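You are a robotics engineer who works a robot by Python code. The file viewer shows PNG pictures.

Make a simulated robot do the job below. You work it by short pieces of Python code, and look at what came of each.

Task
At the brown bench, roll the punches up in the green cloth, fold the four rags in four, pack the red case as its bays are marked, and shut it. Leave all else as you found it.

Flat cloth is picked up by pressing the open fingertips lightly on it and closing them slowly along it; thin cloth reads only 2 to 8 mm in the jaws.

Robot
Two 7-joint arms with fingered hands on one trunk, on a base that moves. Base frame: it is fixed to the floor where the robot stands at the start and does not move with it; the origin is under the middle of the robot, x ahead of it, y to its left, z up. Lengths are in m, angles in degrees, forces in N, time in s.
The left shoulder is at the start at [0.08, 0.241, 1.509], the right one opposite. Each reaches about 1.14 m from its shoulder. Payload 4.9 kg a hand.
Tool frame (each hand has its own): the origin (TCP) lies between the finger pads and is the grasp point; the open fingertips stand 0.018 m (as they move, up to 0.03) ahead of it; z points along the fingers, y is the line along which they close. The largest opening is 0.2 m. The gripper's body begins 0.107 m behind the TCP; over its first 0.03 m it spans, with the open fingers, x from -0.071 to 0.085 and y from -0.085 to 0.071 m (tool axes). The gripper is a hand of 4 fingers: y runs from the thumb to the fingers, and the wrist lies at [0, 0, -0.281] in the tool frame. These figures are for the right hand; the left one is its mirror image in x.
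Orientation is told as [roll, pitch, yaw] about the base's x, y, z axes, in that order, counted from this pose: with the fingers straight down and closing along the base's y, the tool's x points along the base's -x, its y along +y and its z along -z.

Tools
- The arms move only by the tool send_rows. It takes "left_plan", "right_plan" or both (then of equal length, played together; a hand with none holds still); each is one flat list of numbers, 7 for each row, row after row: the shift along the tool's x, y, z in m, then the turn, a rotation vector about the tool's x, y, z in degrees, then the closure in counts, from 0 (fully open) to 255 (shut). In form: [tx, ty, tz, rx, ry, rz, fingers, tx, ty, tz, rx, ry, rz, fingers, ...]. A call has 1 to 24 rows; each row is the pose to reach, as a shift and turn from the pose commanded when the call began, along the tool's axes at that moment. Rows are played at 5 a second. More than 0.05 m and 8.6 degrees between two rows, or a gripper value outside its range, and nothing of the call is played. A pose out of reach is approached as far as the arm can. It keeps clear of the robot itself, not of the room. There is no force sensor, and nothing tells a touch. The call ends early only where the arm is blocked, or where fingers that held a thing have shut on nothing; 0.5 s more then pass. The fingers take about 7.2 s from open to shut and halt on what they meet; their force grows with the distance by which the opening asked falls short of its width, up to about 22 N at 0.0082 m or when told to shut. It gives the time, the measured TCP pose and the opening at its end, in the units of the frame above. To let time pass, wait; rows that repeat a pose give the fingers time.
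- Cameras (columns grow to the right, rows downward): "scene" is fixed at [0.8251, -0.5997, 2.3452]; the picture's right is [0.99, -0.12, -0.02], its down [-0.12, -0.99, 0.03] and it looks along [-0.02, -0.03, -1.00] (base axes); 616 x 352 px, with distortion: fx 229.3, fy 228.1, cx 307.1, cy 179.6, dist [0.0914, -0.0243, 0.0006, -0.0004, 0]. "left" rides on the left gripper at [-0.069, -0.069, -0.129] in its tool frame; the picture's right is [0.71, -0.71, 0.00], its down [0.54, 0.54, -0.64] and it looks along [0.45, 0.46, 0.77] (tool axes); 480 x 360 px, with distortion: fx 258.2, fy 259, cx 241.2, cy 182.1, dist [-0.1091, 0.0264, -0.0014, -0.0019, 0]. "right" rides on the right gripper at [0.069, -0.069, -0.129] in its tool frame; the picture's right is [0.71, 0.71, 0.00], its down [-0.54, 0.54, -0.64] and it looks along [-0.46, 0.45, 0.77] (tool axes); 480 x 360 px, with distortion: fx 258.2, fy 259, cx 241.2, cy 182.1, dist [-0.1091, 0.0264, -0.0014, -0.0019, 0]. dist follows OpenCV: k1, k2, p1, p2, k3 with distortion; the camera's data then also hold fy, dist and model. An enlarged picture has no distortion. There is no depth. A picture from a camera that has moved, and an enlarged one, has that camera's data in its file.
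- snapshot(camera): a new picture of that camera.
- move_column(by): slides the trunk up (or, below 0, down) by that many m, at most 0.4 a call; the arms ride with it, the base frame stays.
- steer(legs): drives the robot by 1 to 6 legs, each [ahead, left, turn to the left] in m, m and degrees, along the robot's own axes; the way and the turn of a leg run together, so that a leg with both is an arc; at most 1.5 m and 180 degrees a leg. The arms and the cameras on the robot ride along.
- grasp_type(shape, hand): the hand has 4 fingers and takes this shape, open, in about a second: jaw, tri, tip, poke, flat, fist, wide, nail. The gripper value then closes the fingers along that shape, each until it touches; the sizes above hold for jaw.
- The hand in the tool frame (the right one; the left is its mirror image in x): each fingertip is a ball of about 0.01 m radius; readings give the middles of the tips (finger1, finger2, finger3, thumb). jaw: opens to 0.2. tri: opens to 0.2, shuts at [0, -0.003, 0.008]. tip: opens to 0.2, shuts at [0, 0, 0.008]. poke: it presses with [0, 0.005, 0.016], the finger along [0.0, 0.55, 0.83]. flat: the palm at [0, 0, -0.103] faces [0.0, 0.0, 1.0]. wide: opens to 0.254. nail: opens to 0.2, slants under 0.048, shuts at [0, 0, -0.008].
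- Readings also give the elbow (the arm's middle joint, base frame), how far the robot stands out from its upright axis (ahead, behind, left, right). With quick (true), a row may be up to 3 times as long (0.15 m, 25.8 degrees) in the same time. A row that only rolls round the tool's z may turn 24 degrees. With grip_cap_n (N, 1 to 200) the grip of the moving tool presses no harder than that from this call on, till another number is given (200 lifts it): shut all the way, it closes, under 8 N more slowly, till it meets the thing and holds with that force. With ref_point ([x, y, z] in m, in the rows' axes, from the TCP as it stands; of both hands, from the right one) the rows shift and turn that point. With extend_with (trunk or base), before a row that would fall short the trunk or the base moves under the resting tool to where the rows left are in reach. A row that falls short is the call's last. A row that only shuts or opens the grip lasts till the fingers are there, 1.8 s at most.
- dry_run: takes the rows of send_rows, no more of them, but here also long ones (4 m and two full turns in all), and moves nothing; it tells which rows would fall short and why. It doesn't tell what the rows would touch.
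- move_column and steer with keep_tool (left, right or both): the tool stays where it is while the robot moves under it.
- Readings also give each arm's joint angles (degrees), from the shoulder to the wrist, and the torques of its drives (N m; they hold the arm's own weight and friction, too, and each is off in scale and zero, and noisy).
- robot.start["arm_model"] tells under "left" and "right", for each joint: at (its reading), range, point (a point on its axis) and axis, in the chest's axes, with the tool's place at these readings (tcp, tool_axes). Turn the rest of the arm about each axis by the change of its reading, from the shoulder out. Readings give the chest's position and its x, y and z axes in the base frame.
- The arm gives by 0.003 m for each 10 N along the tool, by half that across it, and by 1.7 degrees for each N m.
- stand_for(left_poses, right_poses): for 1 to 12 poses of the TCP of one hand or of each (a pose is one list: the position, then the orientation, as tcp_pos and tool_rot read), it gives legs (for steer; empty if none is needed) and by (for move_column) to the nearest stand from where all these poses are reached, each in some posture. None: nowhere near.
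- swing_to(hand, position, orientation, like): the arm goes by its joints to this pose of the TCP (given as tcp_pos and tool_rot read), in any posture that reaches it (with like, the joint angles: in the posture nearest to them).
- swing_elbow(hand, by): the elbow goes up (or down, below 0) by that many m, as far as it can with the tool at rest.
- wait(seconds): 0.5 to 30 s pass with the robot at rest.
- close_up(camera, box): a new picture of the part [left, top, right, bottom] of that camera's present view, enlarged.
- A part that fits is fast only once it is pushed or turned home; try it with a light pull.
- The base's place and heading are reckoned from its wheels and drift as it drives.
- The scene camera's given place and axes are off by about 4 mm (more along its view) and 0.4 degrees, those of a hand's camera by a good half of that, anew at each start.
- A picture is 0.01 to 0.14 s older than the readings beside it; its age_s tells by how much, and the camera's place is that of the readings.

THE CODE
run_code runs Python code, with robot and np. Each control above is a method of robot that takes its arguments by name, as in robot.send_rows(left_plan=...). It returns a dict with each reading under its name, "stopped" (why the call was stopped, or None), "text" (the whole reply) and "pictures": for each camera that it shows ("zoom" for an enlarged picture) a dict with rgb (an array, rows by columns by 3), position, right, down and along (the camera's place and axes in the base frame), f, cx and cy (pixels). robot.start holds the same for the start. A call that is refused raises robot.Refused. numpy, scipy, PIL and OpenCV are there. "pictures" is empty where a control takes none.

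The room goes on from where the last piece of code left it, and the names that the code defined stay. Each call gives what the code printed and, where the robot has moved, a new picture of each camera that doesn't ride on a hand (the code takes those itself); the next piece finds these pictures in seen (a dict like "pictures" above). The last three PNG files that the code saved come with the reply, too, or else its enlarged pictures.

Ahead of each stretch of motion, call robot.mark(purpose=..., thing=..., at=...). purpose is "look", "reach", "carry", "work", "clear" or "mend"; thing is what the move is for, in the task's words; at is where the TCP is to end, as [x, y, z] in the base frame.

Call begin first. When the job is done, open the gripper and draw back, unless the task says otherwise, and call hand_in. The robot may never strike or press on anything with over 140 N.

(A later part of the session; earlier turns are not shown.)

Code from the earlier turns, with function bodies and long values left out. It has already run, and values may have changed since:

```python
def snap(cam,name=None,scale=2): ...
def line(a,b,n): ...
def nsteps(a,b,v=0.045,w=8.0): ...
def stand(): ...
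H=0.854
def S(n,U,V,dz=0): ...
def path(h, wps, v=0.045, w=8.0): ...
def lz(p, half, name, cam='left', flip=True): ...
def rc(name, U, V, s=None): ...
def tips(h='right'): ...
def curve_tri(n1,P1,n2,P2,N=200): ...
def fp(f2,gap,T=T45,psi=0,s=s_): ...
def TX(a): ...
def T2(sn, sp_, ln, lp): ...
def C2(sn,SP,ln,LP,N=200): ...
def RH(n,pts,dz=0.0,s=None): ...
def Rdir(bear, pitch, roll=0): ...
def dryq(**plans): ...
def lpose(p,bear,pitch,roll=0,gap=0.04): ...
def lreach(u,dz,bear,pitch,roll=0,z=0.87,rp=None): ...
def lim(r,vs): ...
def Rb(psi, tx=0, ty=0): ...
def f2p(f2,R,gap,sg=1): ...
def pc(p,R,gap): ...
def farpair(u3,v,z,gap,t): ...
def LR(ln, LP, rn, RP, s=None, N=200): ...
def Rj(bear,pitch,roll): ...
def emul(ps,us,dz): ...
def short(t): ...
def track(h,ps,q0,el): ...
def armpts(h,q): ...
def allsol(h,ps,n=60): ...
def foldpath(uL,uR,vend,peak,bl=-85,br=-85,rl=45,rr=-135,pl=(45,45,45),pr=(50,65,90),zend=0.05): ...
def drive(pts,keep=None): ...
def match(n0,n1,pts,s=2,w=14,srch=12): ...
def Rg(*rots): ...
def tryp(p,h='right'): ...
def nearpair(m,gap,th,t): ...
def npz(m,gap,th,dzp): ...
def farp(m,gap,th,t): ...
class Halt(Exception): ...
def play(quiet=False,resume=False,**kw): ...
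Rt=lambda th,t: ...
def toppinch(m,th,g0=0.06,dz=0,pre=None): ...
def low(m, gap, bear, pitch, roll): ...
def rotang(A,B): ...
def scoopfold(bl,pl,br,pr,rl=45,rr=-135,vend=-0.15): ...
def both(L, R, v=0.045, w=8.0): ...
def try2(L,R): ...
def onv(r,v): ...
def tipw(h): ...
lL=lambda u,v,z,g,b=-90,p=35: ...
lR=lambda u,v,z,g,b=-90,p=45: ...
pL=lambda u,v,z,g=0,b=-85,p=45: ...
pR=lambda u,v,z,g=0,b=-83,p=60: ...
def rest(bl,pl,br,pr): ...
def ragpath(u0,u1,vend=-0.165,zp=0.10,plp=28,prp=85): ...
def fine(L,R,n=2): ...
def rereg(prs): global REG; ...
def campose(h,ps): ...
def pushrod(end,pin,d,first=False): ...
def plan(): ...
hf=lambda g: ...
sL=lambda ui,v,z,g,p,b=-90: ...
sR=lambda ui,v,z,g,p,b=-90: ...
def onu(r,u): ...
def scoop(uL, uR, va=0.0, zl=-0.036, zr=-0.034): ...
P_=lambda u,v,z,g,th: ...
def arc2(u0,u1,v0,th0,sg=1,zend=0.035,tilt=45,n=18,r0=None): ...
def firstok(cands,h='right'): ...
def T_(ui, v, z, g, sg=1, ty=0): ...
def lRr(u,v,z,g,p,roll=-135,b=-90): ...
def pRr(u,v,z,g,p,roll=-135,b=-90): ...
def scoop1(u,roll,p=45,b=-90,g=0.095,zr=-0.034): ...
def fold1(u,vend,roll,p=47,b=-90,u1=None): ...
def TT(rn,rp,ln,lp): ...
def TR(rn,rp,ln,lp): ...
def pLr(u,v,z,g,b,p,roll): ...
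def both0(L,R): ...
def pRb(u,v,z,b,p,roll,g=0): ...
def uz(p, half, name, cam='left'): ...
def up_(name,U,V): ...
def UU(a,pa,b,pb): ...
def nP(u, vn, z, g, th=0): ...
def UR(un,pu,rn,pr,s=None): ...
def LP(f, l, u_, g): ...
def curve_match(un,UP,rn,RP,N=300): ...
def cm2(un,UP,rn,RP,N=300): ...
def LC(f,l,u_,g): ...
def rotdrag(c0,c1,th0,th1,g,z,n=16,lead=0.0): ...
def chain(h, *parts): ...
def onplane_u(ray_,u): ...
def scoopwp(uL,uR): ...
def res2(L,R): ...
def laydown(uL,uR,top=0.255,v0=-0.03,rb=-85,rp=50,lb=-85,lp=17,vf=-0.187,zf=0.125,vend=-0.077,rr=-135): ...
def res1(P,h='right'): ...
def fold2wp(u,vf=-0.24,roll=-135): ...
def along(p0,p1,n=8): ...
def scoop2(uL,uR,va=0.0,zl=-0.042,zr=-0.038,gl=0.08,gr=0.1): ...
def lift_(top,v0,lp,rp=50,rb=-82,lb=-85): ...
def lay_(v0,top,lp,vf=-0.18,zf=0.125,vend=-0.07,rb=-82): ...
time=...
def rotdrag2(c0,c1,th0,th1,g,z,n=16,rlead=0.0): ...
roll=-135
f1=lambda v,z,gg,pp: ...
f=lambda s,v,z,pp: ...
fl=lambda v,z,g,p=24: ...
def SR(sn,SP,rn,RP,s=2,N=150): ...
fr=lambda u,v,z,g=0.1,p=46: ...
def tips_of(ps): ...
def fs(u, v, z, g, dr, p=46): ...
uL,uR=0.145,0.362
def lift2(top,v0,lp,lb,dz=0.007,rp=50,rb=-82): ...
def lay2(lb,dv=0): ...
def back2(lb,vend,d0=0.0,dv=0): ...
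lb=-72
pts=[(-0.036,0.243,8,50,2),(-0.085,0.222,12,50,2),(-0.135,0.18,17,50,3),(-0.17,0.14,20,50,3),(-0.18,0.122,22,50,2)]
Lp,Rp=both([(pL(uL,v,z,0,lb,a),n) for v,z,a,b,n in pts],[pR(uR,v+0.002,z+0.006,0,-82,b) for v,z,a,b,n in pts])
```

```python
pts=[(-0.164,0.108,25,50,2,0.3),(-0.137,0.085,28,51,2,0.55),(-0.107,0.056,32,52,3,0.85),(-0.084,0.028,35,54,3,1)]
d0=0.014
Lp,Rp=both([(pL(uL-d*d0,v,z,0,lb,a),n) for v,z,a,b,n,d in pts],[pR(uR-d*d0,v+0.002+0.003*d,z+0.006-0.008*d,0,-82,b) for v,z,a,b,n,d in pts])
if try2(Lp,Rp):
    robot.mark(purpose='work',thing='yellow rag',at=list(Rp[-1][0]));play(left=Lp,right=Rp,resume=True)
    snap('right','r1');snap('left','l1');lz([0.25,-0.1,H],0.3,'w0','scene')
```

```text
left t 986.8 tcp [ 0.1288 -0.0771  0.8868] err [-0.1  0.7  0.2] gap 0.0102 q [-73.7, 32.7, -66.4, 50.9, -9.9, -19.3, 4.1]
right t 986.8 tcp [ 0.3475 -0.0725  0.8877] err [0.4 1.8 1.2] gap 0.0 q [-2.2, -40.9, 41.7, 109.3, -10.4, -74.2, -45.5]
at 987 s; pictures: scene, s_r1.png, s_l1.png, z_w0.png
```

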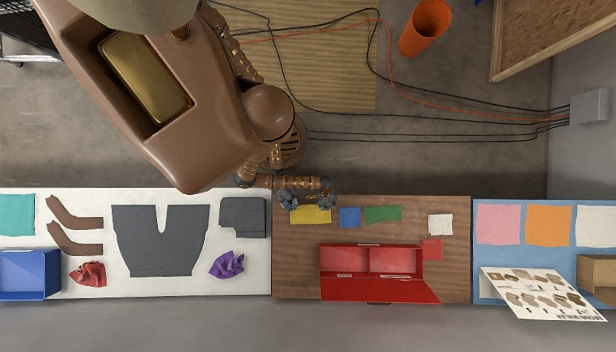

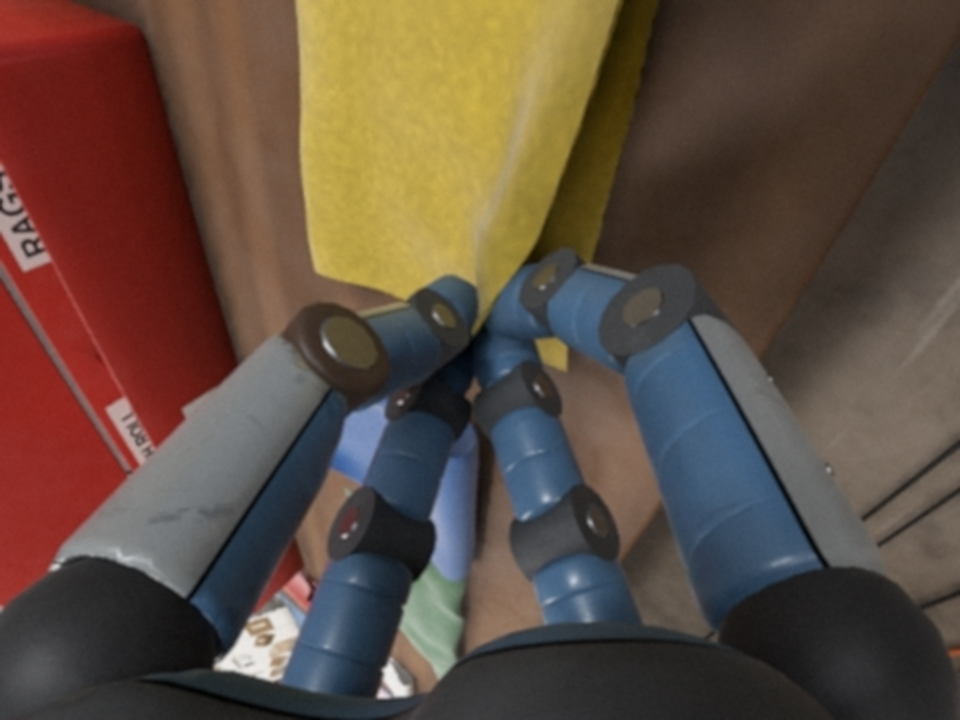

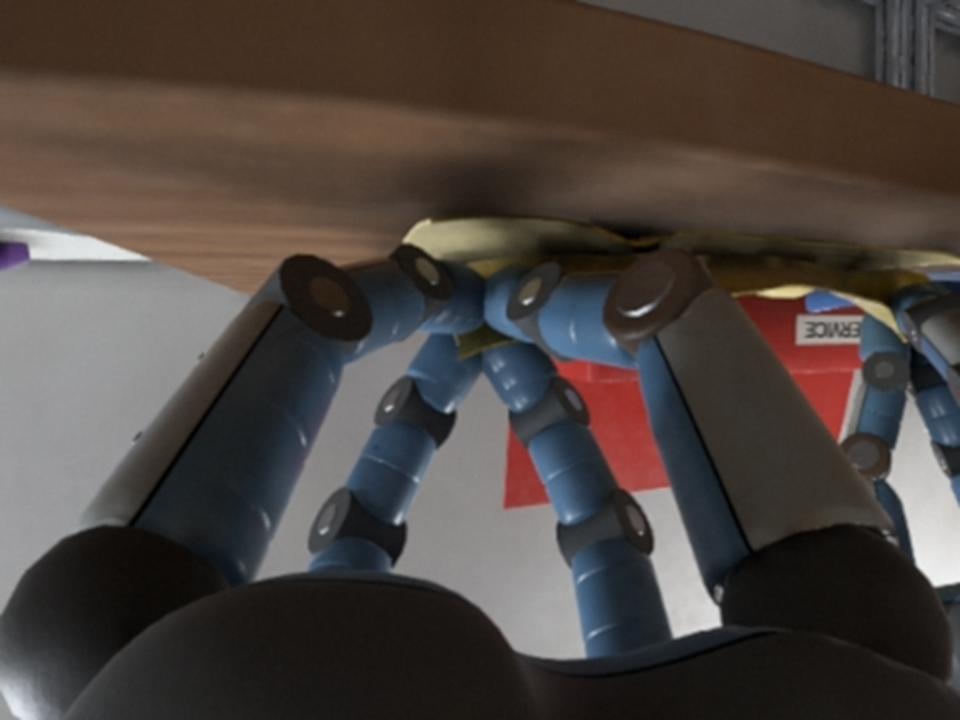

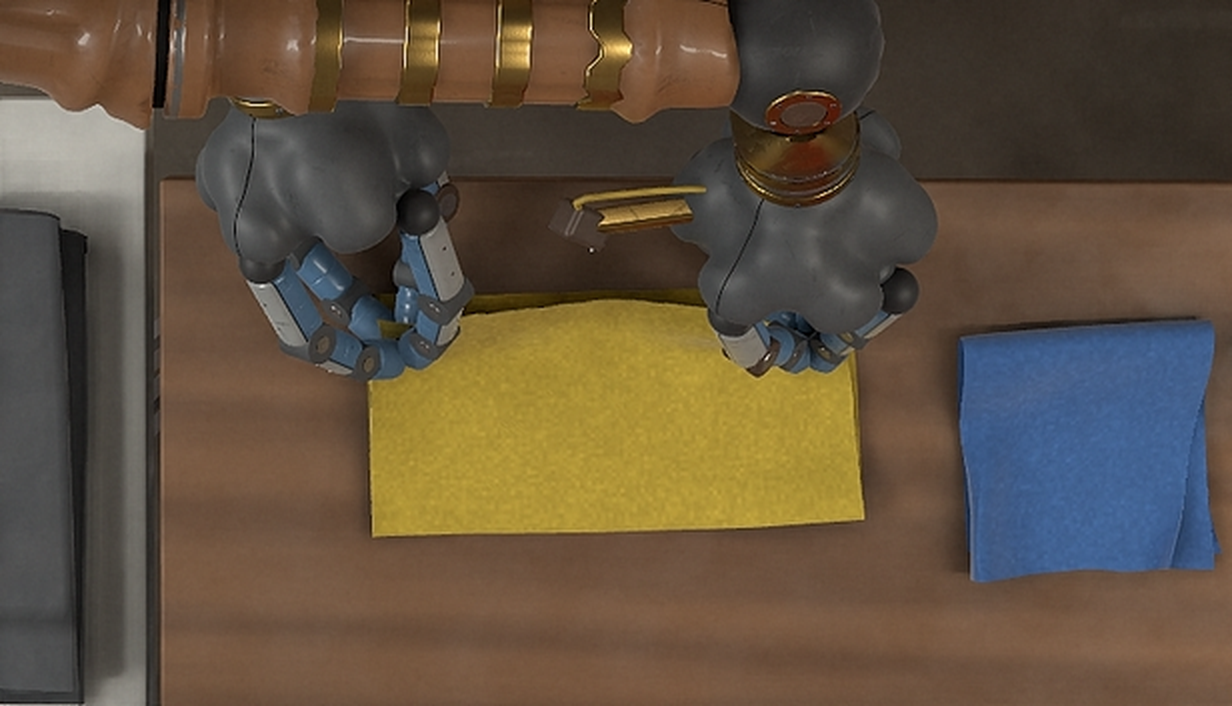

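```python
a,b=uL-d0,uR-d0
L=[(lL(a-0.002,-0.077,0.0205,0.042,lb,35),7),(lL(a-0.01,-0.035,0.021,0.048,lb,35),4),pL(a-0.012,0.05,0.075,0.07,lb,38),pL(0.115,0.17,0.14,0.09,-70,46),pL(0.115,0.275,0.19,0.1,-66,54)]
R=[lR(b,-0.073,0.018,0.04,-82,54),lR(b,-0.028,0.02,0.046,-82,54),pR(b,-0.015,0.075,0.07,-85,62),pRb(0.31,-0.07,0.11,-88,78,-135-35,0.1),P_(0.25,-0.122,0.09,0.105,91)]
Lp,Rp=both(L,R,w=8.4)
if try2(Lp,Rp):
    robot.mark(purpose='clear',thing='yellow rag',at=list(Rp[-1][0]));play(left=Lp,right=Rp,resume=True)
    snap('right','r1');uz([0.25,-0.12,H],0.2,'l1');lz([0.25,-0.1,H],0.3,'w0','scene')
```

```text
left t 994.1 tcp [0.1128 0.2805 1.0502] err [-0.1  1.2 -0.3] gap 0.0999 q [-31.7, -19.8, -44.6, 125.8, 4.5, -79.8, -76.3]
right t 994.1 tcp [ 0.2495 -0.1208  0.9521] err [-0.3  1.3  0.1] gap 0.1038 q [-6.9, -57.7, 63.2, 107.4, 50.0, -78.0, -153.3]
at 994 s; pictures: scene, s_r1.png, z_l1.png, z_w0.png
```

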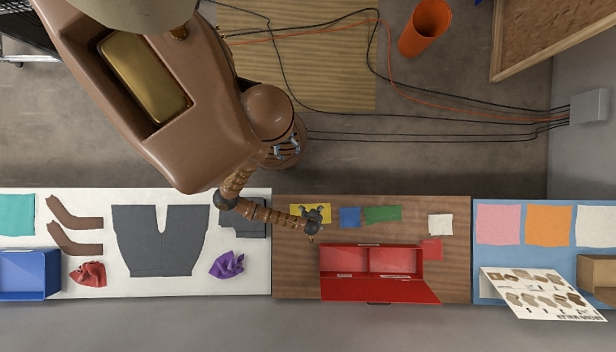

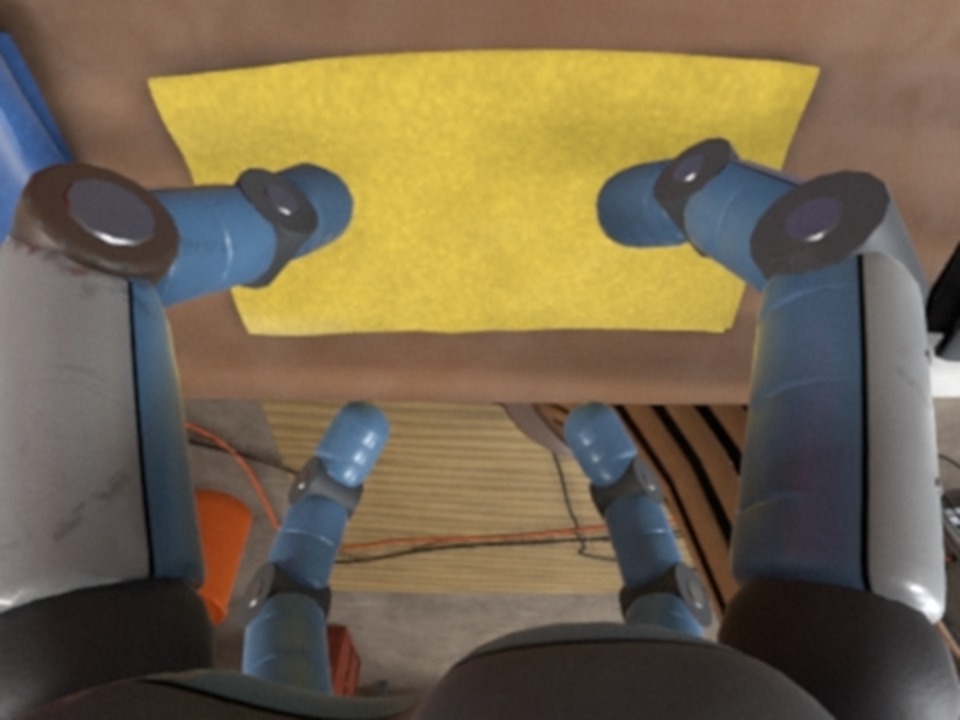

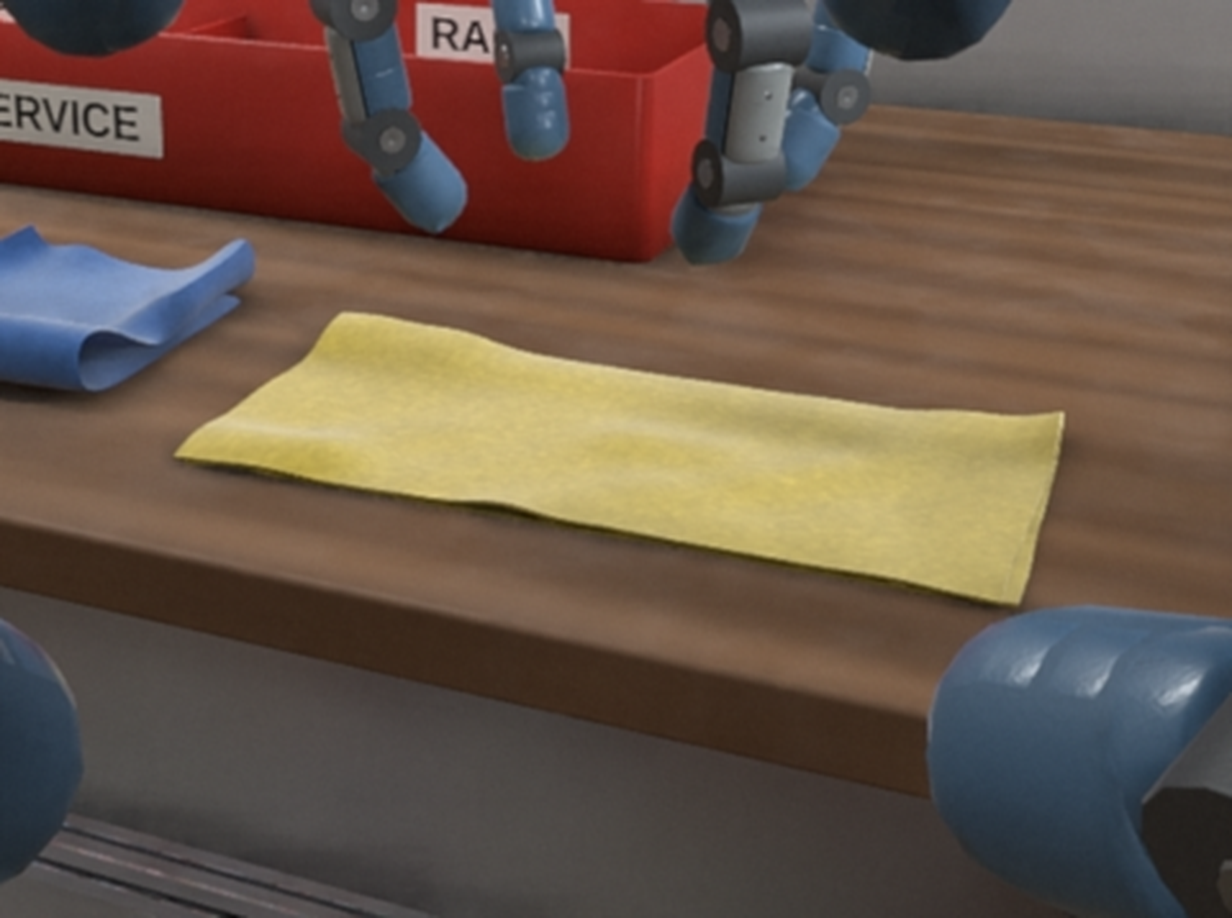

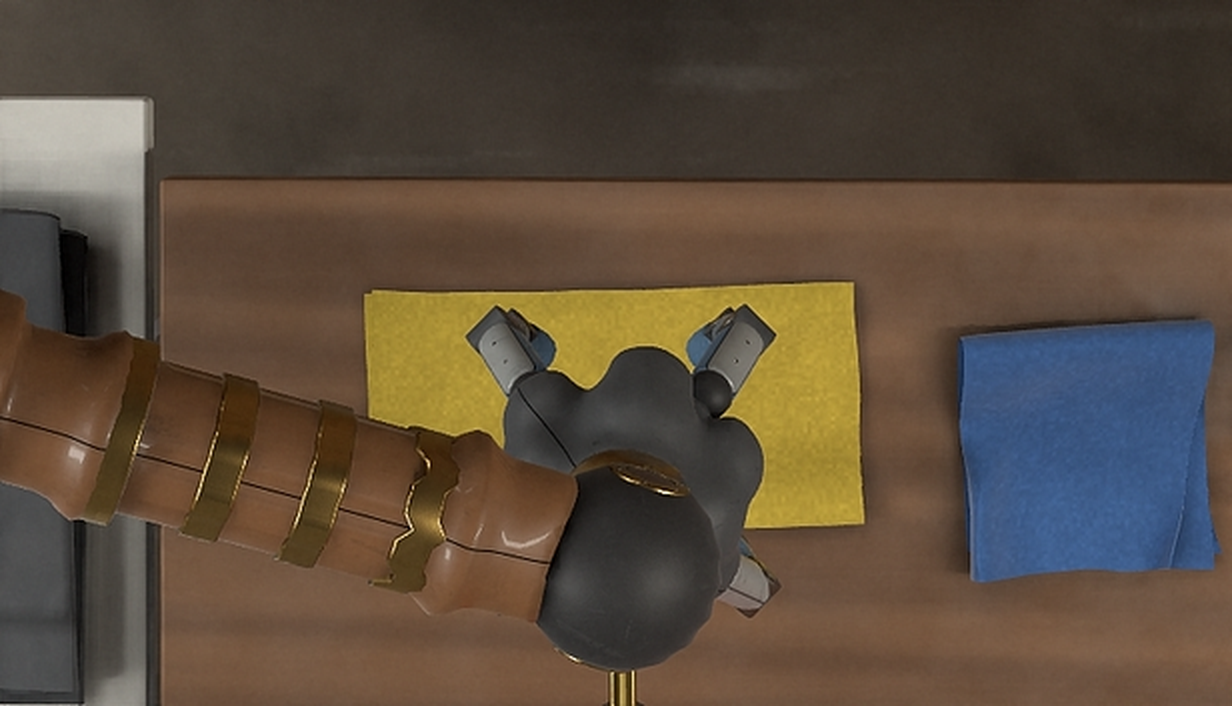

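```python
c0=(0.245,-0.122);c1=(0.3035,-0.1065);g=0.105;z=0.0072;u=0.30
p=path('right',[(P_(*c0,0.03,g,91.7),2),(P_(*c0,0.013,g,91.7),2),(P_(*c0,z,g,91.7),2)])
p2=rotdrag2(c0,c1,91.7,0,g,z,15,0.0)
p3=[]
a=p2[-1]
for b in [P_(c1[0],-0.104,0.04,g,0),pRr(u,-0.02,0.075,0.105,75,roll),pRr(u,0.055,0.04,0.108,54,roll)]:
    p3+=line(a,b,max(2,nsteps(a,b,0.045,8)));a=b
if tryp(p+p2+p3):
    robot.mark(purpose='reach',thing='yellow rag',at=list(p[-1][0]))
    play(right=p,grip_cap_n=12)
    robot.mark(purpose='work',thing='yellow rag',at=list(p2[-1][0]))
    play(right=p2);print(tipw('right'))
    uz([0.3,-0.05,H],0.16,'l1');snap('right','r1')
```

```text
right t 995.8 tcp [ 0.2443 -0.1205  0.8708] err [-0.5  1.6  1.6] gap 0.1041 q [-8.1, -53.4, 59.5, 97.2, 46.9, -70.6, -157.1]
right t 999.3 tcp [ 0.3042 -0.1046  0.8712] err [0.9 1.8 2. ] gap 0.1041 q [0.1, -27.3, 75.1, 96.6, 26.5, -88.7, -82.7]
[[ 0.2616 -0.0605  0.0089]
 [ 0.3482 -0.0608  0.0085]
 [ 0.3479 -0.1495  0.0097]
 [ 0.262  -0.1468  0.0089]]
at 999 s; pictures: scene, z_l1.png, s_r1.png
```

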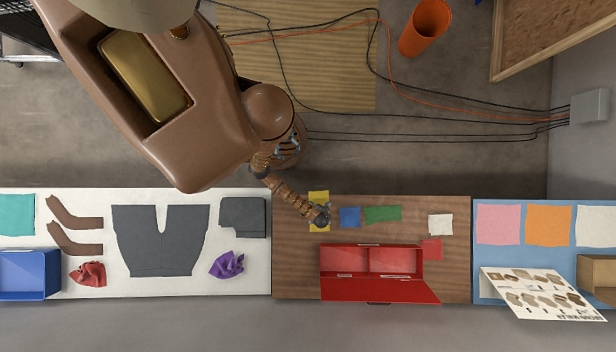

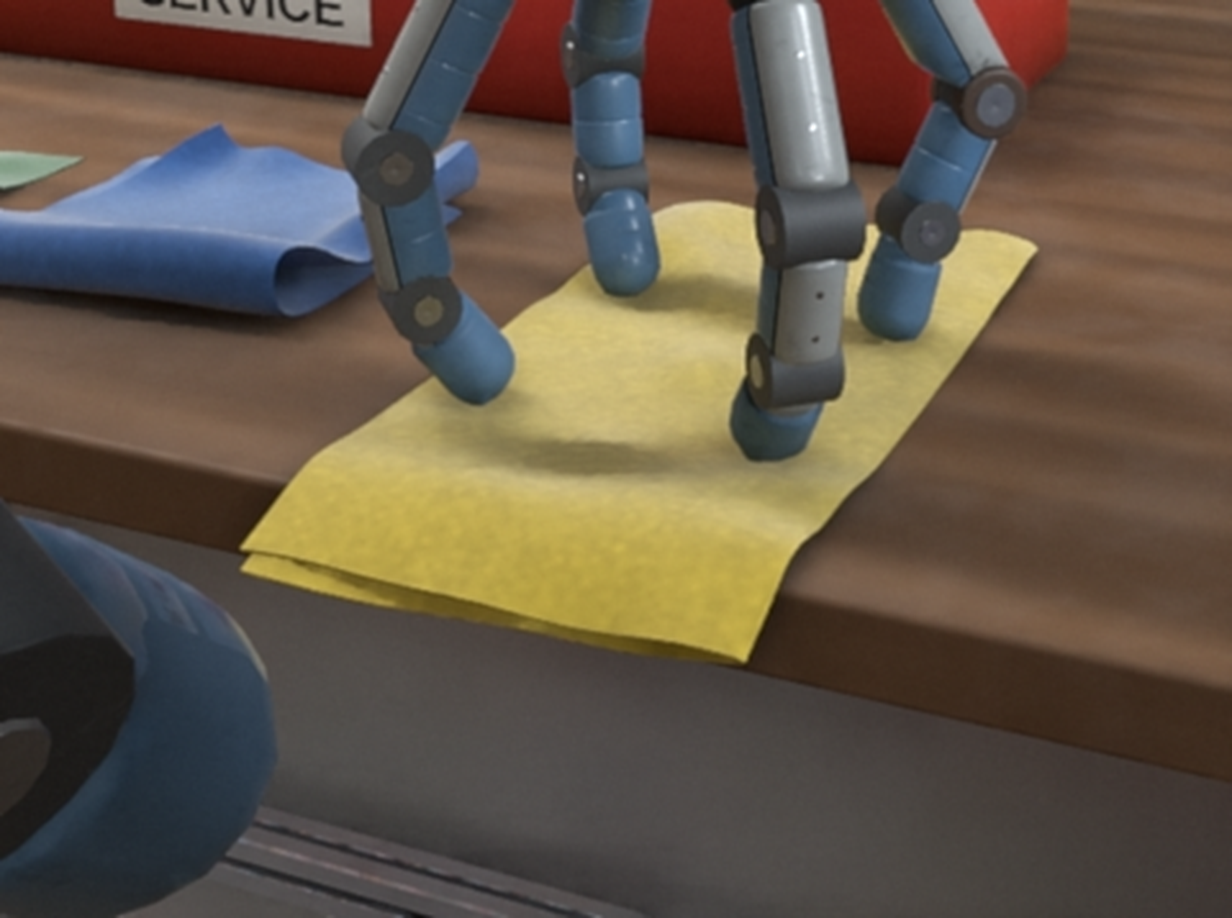

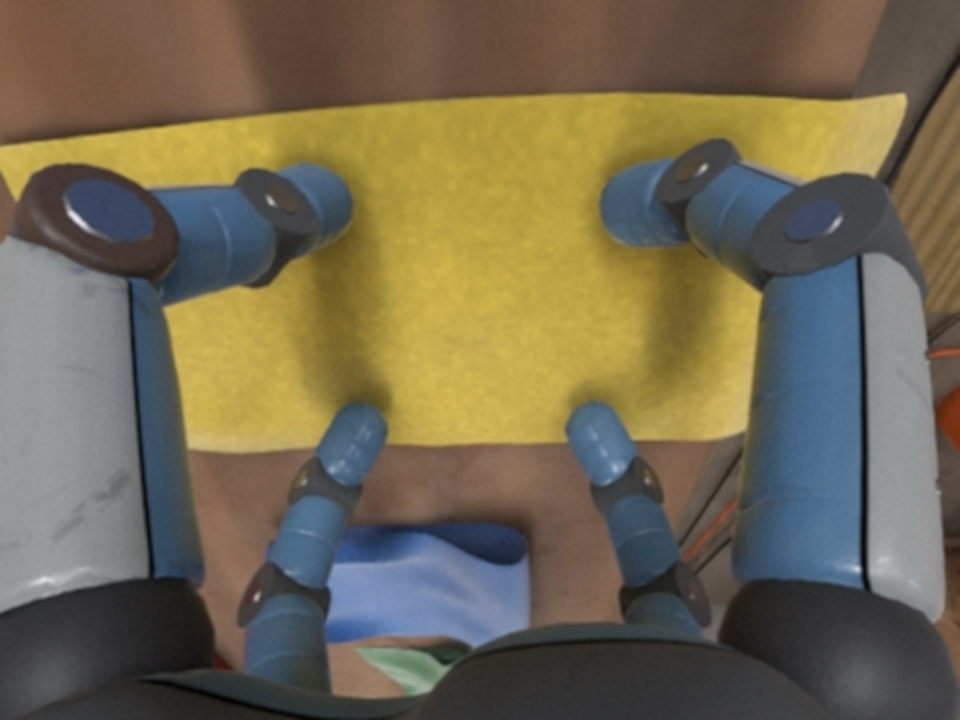

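```python
UR('l1',(745,662),'r1',(906,95),2)
robot.mark(purpose='reach',thing='yellow rag',at=list(p3[-1][0]));play(right=p3)
snap('right','r2');lz([0.25,-0.1,H],0.3,'w0','scene')
```

```text
[ 0.2322  0.0201 -0.011 ] 0.0009
right t 1001.5 tcp [0.3    0.0616 0.9006] err [0.3 1.9 0.1] gap 0.1077 q [7.4, -40.3, 22.0, 118.9, -21.4, -88.0, -31.8]
at 1002 s; pictures: scene, s_r2.png, z_w0.png
```

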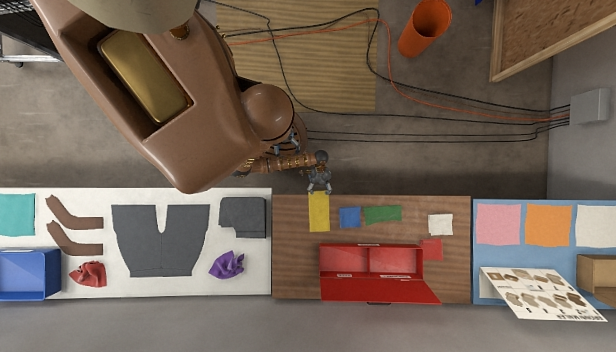

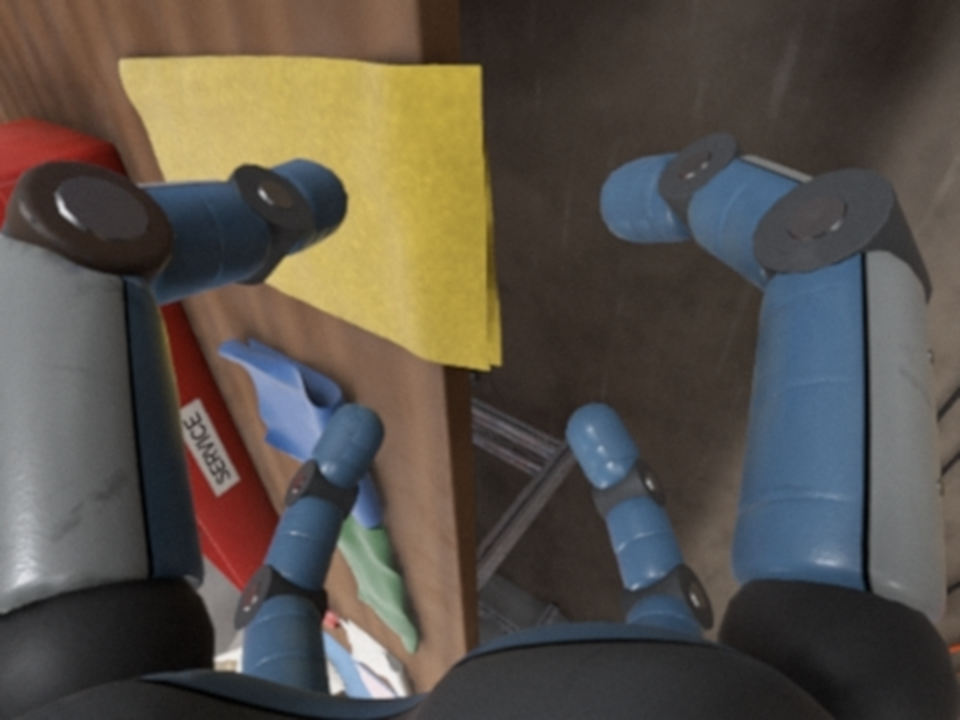

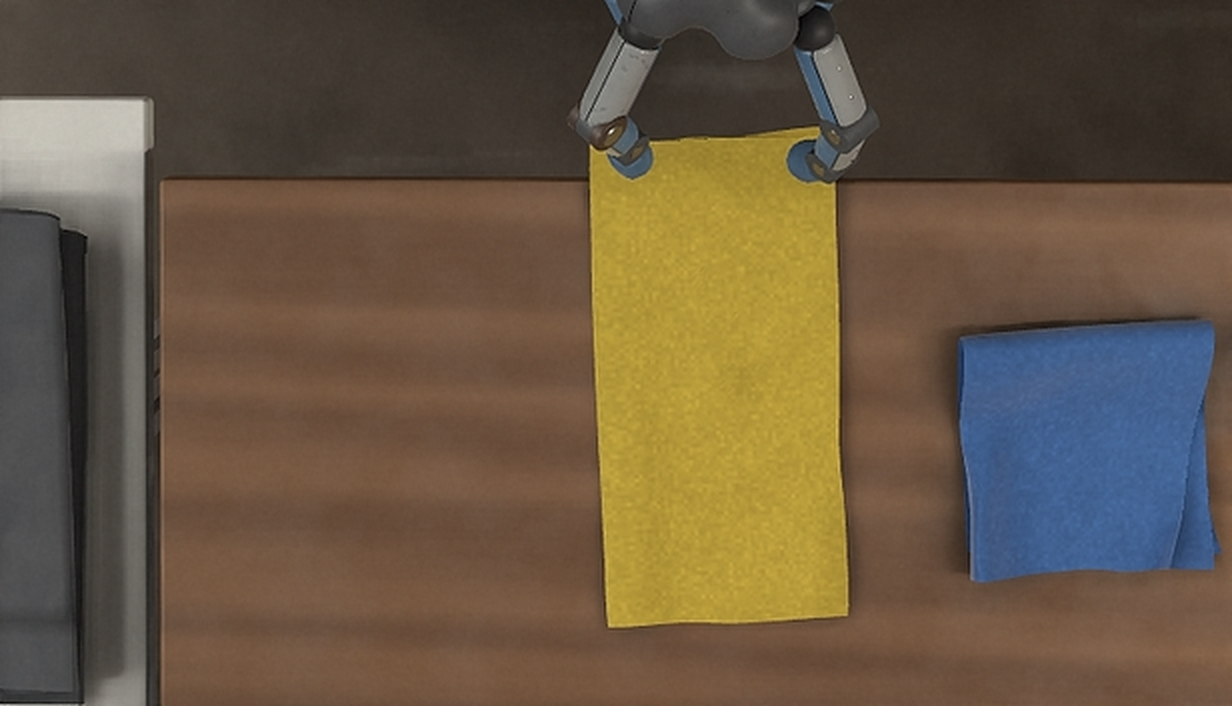

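```python
u=0.299
f1=lambda v,z,gg,pp:lRr(u,v,z,gg,pp,roll)
wp=[(f1(0.055,-0.038,0.104,45),3),(f1(0.03,-0.038,0.104,45),1),(f1(0.0096,-0.038,0.102,45),2),(f1(0.0098,-0.024,0.094,45),2),(f1(0.0102,-0.002,0.064,46),6),(f1(0.009,0.009,0.036,46),5),(f1(0.004,0.0125,0,48),8)]
p=path('right',wp)
if tryp(p):
    robot.mark(purpose='reach',thing='yellow rag',at=list(p[-1][0]));play(right=p,grip_cap_n=12,resume=True)
    snap('right','r1');lz([0.25,-0.1,H],0.3,'w0','scene');print(tipw('right'))
```

```text
right t 1008.1 tcp [0.2993 0.006  0.8775] err [0.5 1.6 0.6] gap 0.009 q [-0.4, -41.2, 26.6, 111.1, -23.8, -85.1, -26.3]
[[ 0.2922  0.0081  0.0113]
 [ 0.3065  0.0086  0.011 ]
 [ 0.3057 -0.0058  0.0251]
 [ 0.2906 -0.006   0.024 ]]
at 1008 s; pictures: scene, s_r1.png, z_w0.png
```

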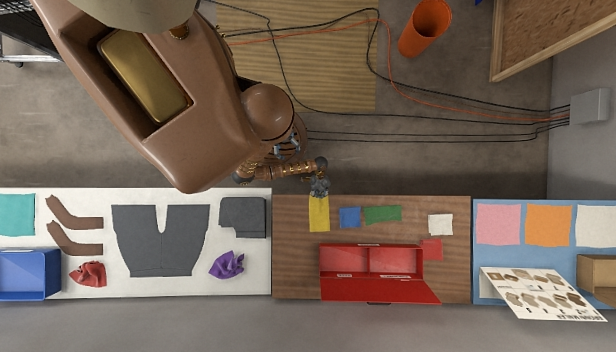

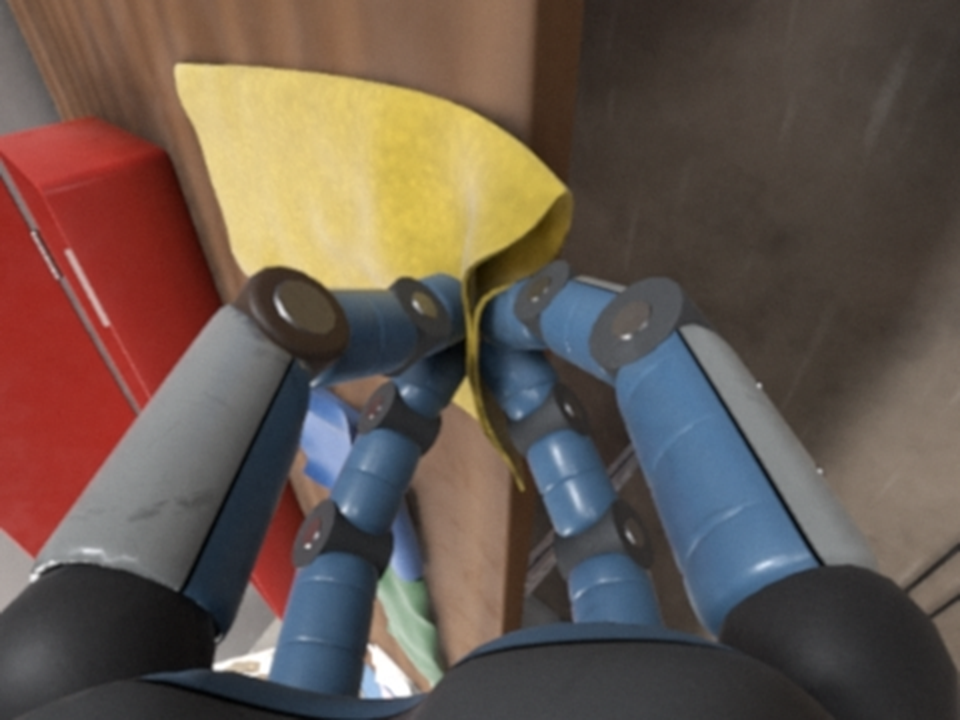

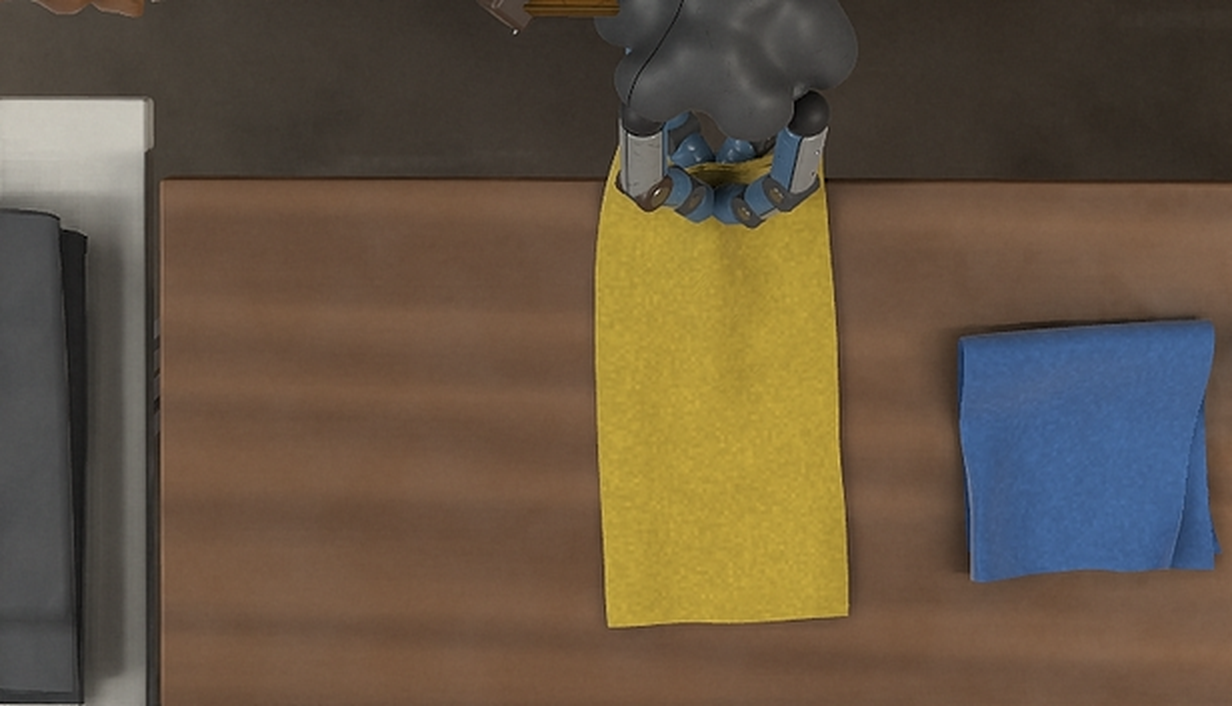

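```python
f=lambda s,v,z,pp:pRr(0.299+0.006*s,v,z,0,pp,roll)
wp=[(f(0,0.038,0.032,52),3),(f(0.15,0.014,0.074,68),3),(f(0.4,-0.035,0.096,82),3),(f(0.65,-0.09,0.094,93),3),(f(0.85,-0.135,0.072,101),3)]
p=path('right',wp)
if tryp(path('right',wp+[f(1,-0.165,0.03,118)])):
    robot.mark(purpose='work',thing='yellow rag',at=list(f(1,-0.165,0.03,118)[0]));play(right=p,resume=True)
    snap('right','r1');uz([0.3,-0.12,H+0.02],0.14,'l1')
```

```text
right t 1011.7 tcp [ 0.3036 -0.1346  0.935 ] err [-0.3  2.   1.1] gap 0.0087 q [-16.1, -46.1, 79.4, 92.5, 54.9, -89.3, -74.3]
at 1012 s; pictures: scene, s_r1.png, z_l1.png
```

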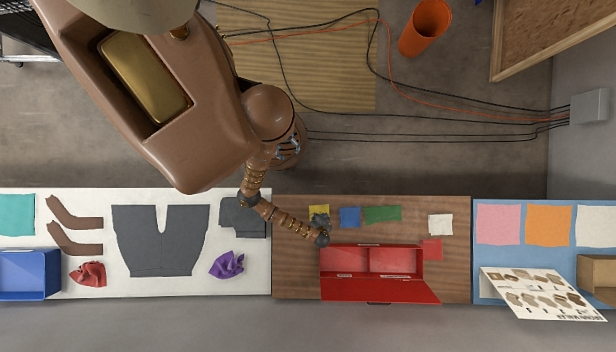

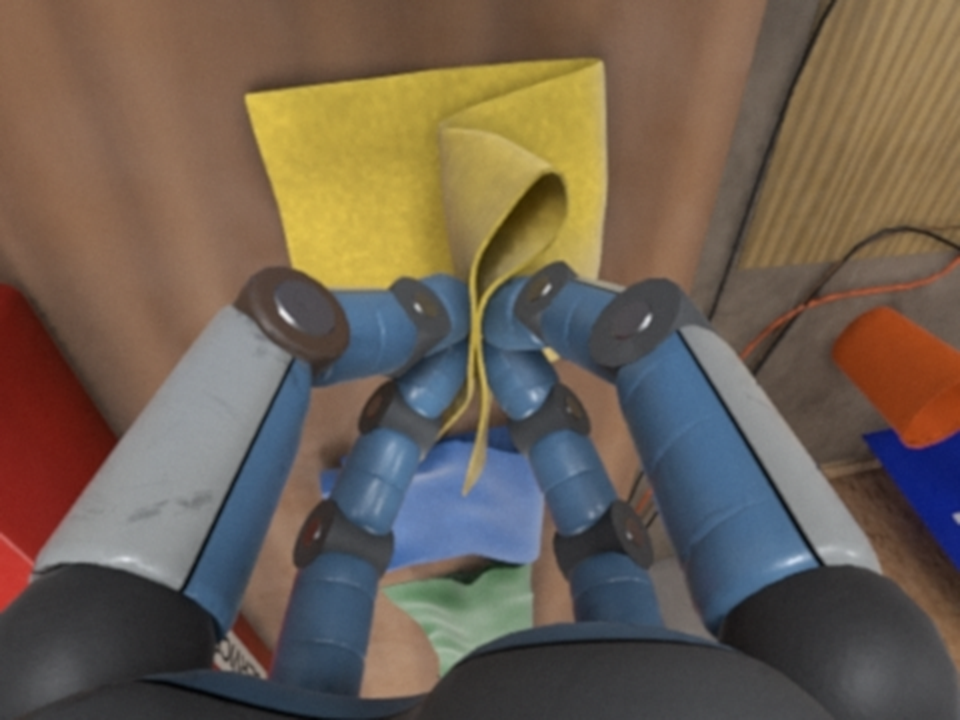

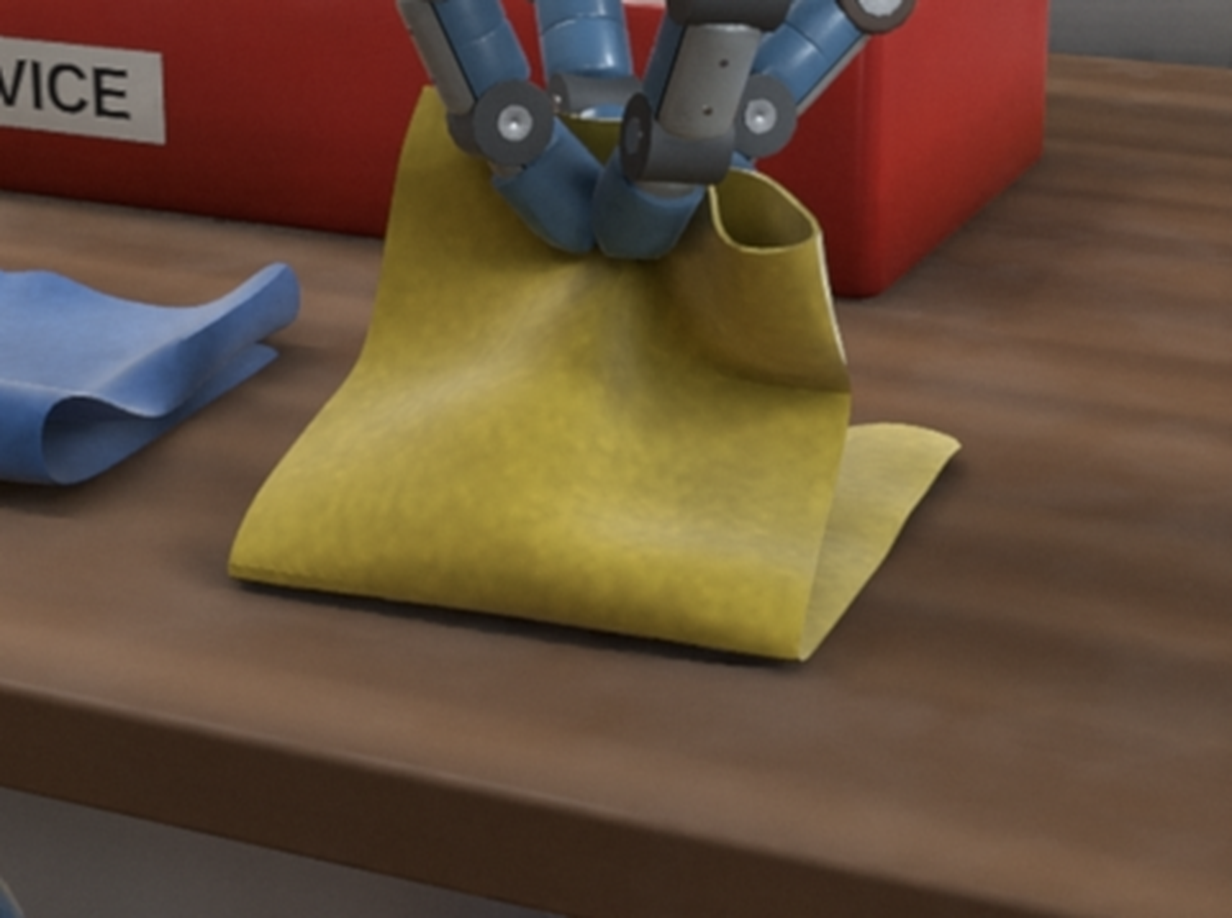

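```python
X=RH('r1',[(246,96,0.002),(287,262,0.002),(602,60,0.002)],0,2);vf=(X[0][1]+X[1][1])/2;uc=X[0][0]+0.065;print(vf,uc)
f=lambda s,v,z,pp:pRr(0.304+(uc-0.002-0.304)*s,v,z,0,pp,roll)
p=firstok([[(f(0.6,vf+0.047,0.048,pp-8),2),(f(1,vf+0.037,0.027,pp),2)] for pp in (122,118,114)])
robot.mark(purpose='work',thing='yellow rag',at=list(p[-1][0]));play(right=p,resume=True)
u=uc-0.002
p=path('right',[(lRr(u,vf+0.04,0.031,0.035,110,roll),5),(lRr(u,vf+0.033,0.028,0.074,96,roll),6)])
if tryp(p):
    robot.mark(purpose='clear',thing='yellow rag',at=list(p[-1][0]));play(right=p,resume=True)
    snap('right','r1');uz([0.3,-0.14,H+0.02],0.12,'l1')
```

```text
(246, 96, 0.002) [ 0.2432 -0.2031]
(287, 262, 0.002) [ 0.3093 -0.203 ]
(602, 60, 0.002) [ 0.2362 -0.0721]
-0.20303915735468972 0.3081675601463798
cand 0 4
right t 1013.5 tcp [ 0.3062 -0.1683  0.8886] err [0.3 1.9 0.8] gap 0.0087 q [-37.5, -48.2, 92.5, 54.3, 74.8, -92.4, -94.9]
right t 1016.3 tcp [ 0.3059 -0.2015  0.8872] err [0.  2.1 0.7] gap 0.0735 q [-22.8, -46.9, 81.6, 79.7, 52.8, -79.9, -79.2]
at 1016 s; pictures: scene, s_r1.png, z_l1.png
```

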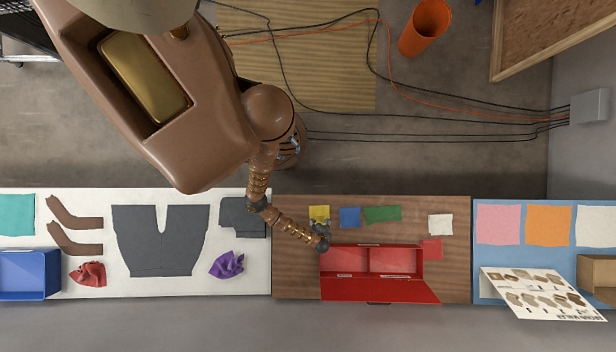

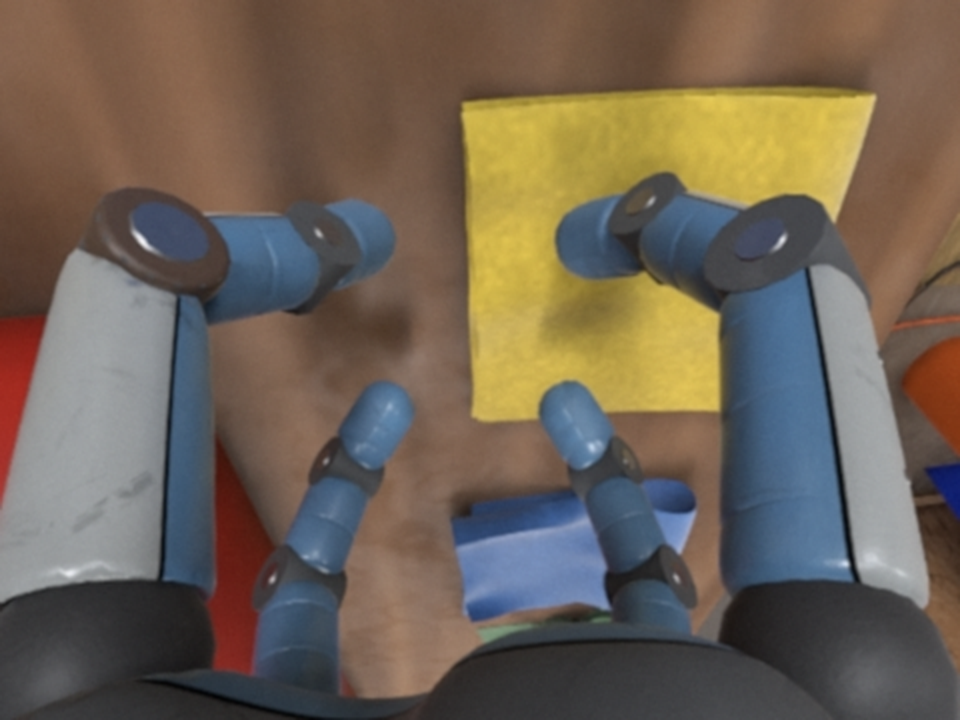

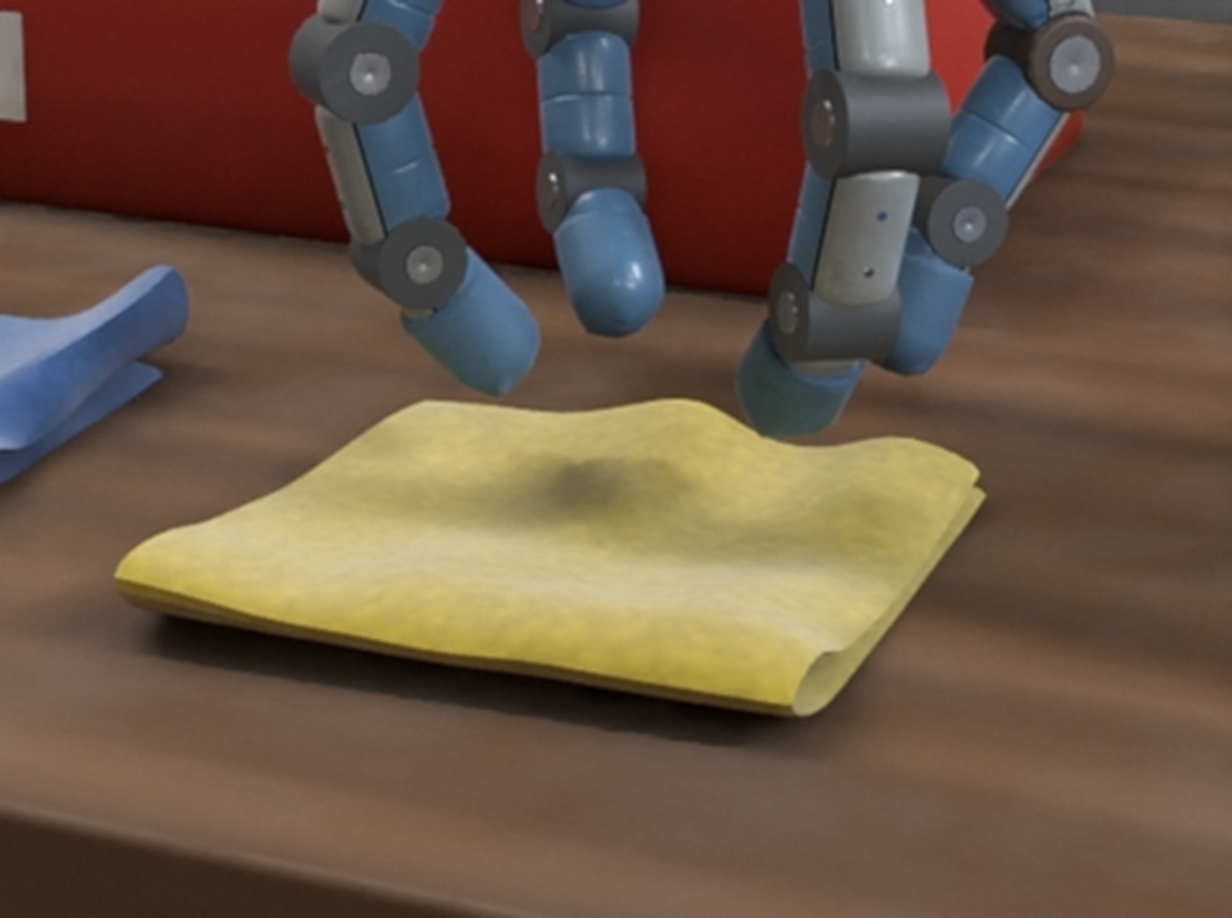

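```python
lz([0.61,-0.4,H+0.05],0.36,'c0','scene')
def Bp(u,v,z,g,lean):return pRr(u,v,z,g,90+lean,-135,-180)
def Bl(u,v,z,g,lean):return lRr(u,v,z,g,90+lean,-135,-180)
for dz in(0,0.09,0.14):
    u=0.31
    P=[P_(u,-0.145,0.0085,0.08,0),P_(u,-0.043,0.0085,0.08,0),pRr(u,0.055,0.04,0.1,54),lRr(u,0.055,-0.035,0.1,45),lRr(u,0.004,0.0125,0,48),pRr(u,-0.03,0.14,0,65),pRr(0.42,-0.2,0.22,0,90,-135,-135),Bp(0.55,-0.4,0.22,0,12),Bp(0.575,-0.4,0.115,0,15),Bp(0.54,-0.4,0.07,0,22),Bp(0.497,-0.4,0.03,0,32),Bl(0.497,-0.4,0.03,0.074,6),Bl(0.497,-0.4,0.15,0.074,6)]
    print(dz,res1(emul(P,stand()[0],dz)))
```

```text
0 [('right', '9, 10, 11, 12, 13', 'joint 2 at its end (1 is at the shoulder)', '0.032', '1.0')]
0.09 OK
0.14 OK
at 1016 s; pictures: scene, z_c0.png
```

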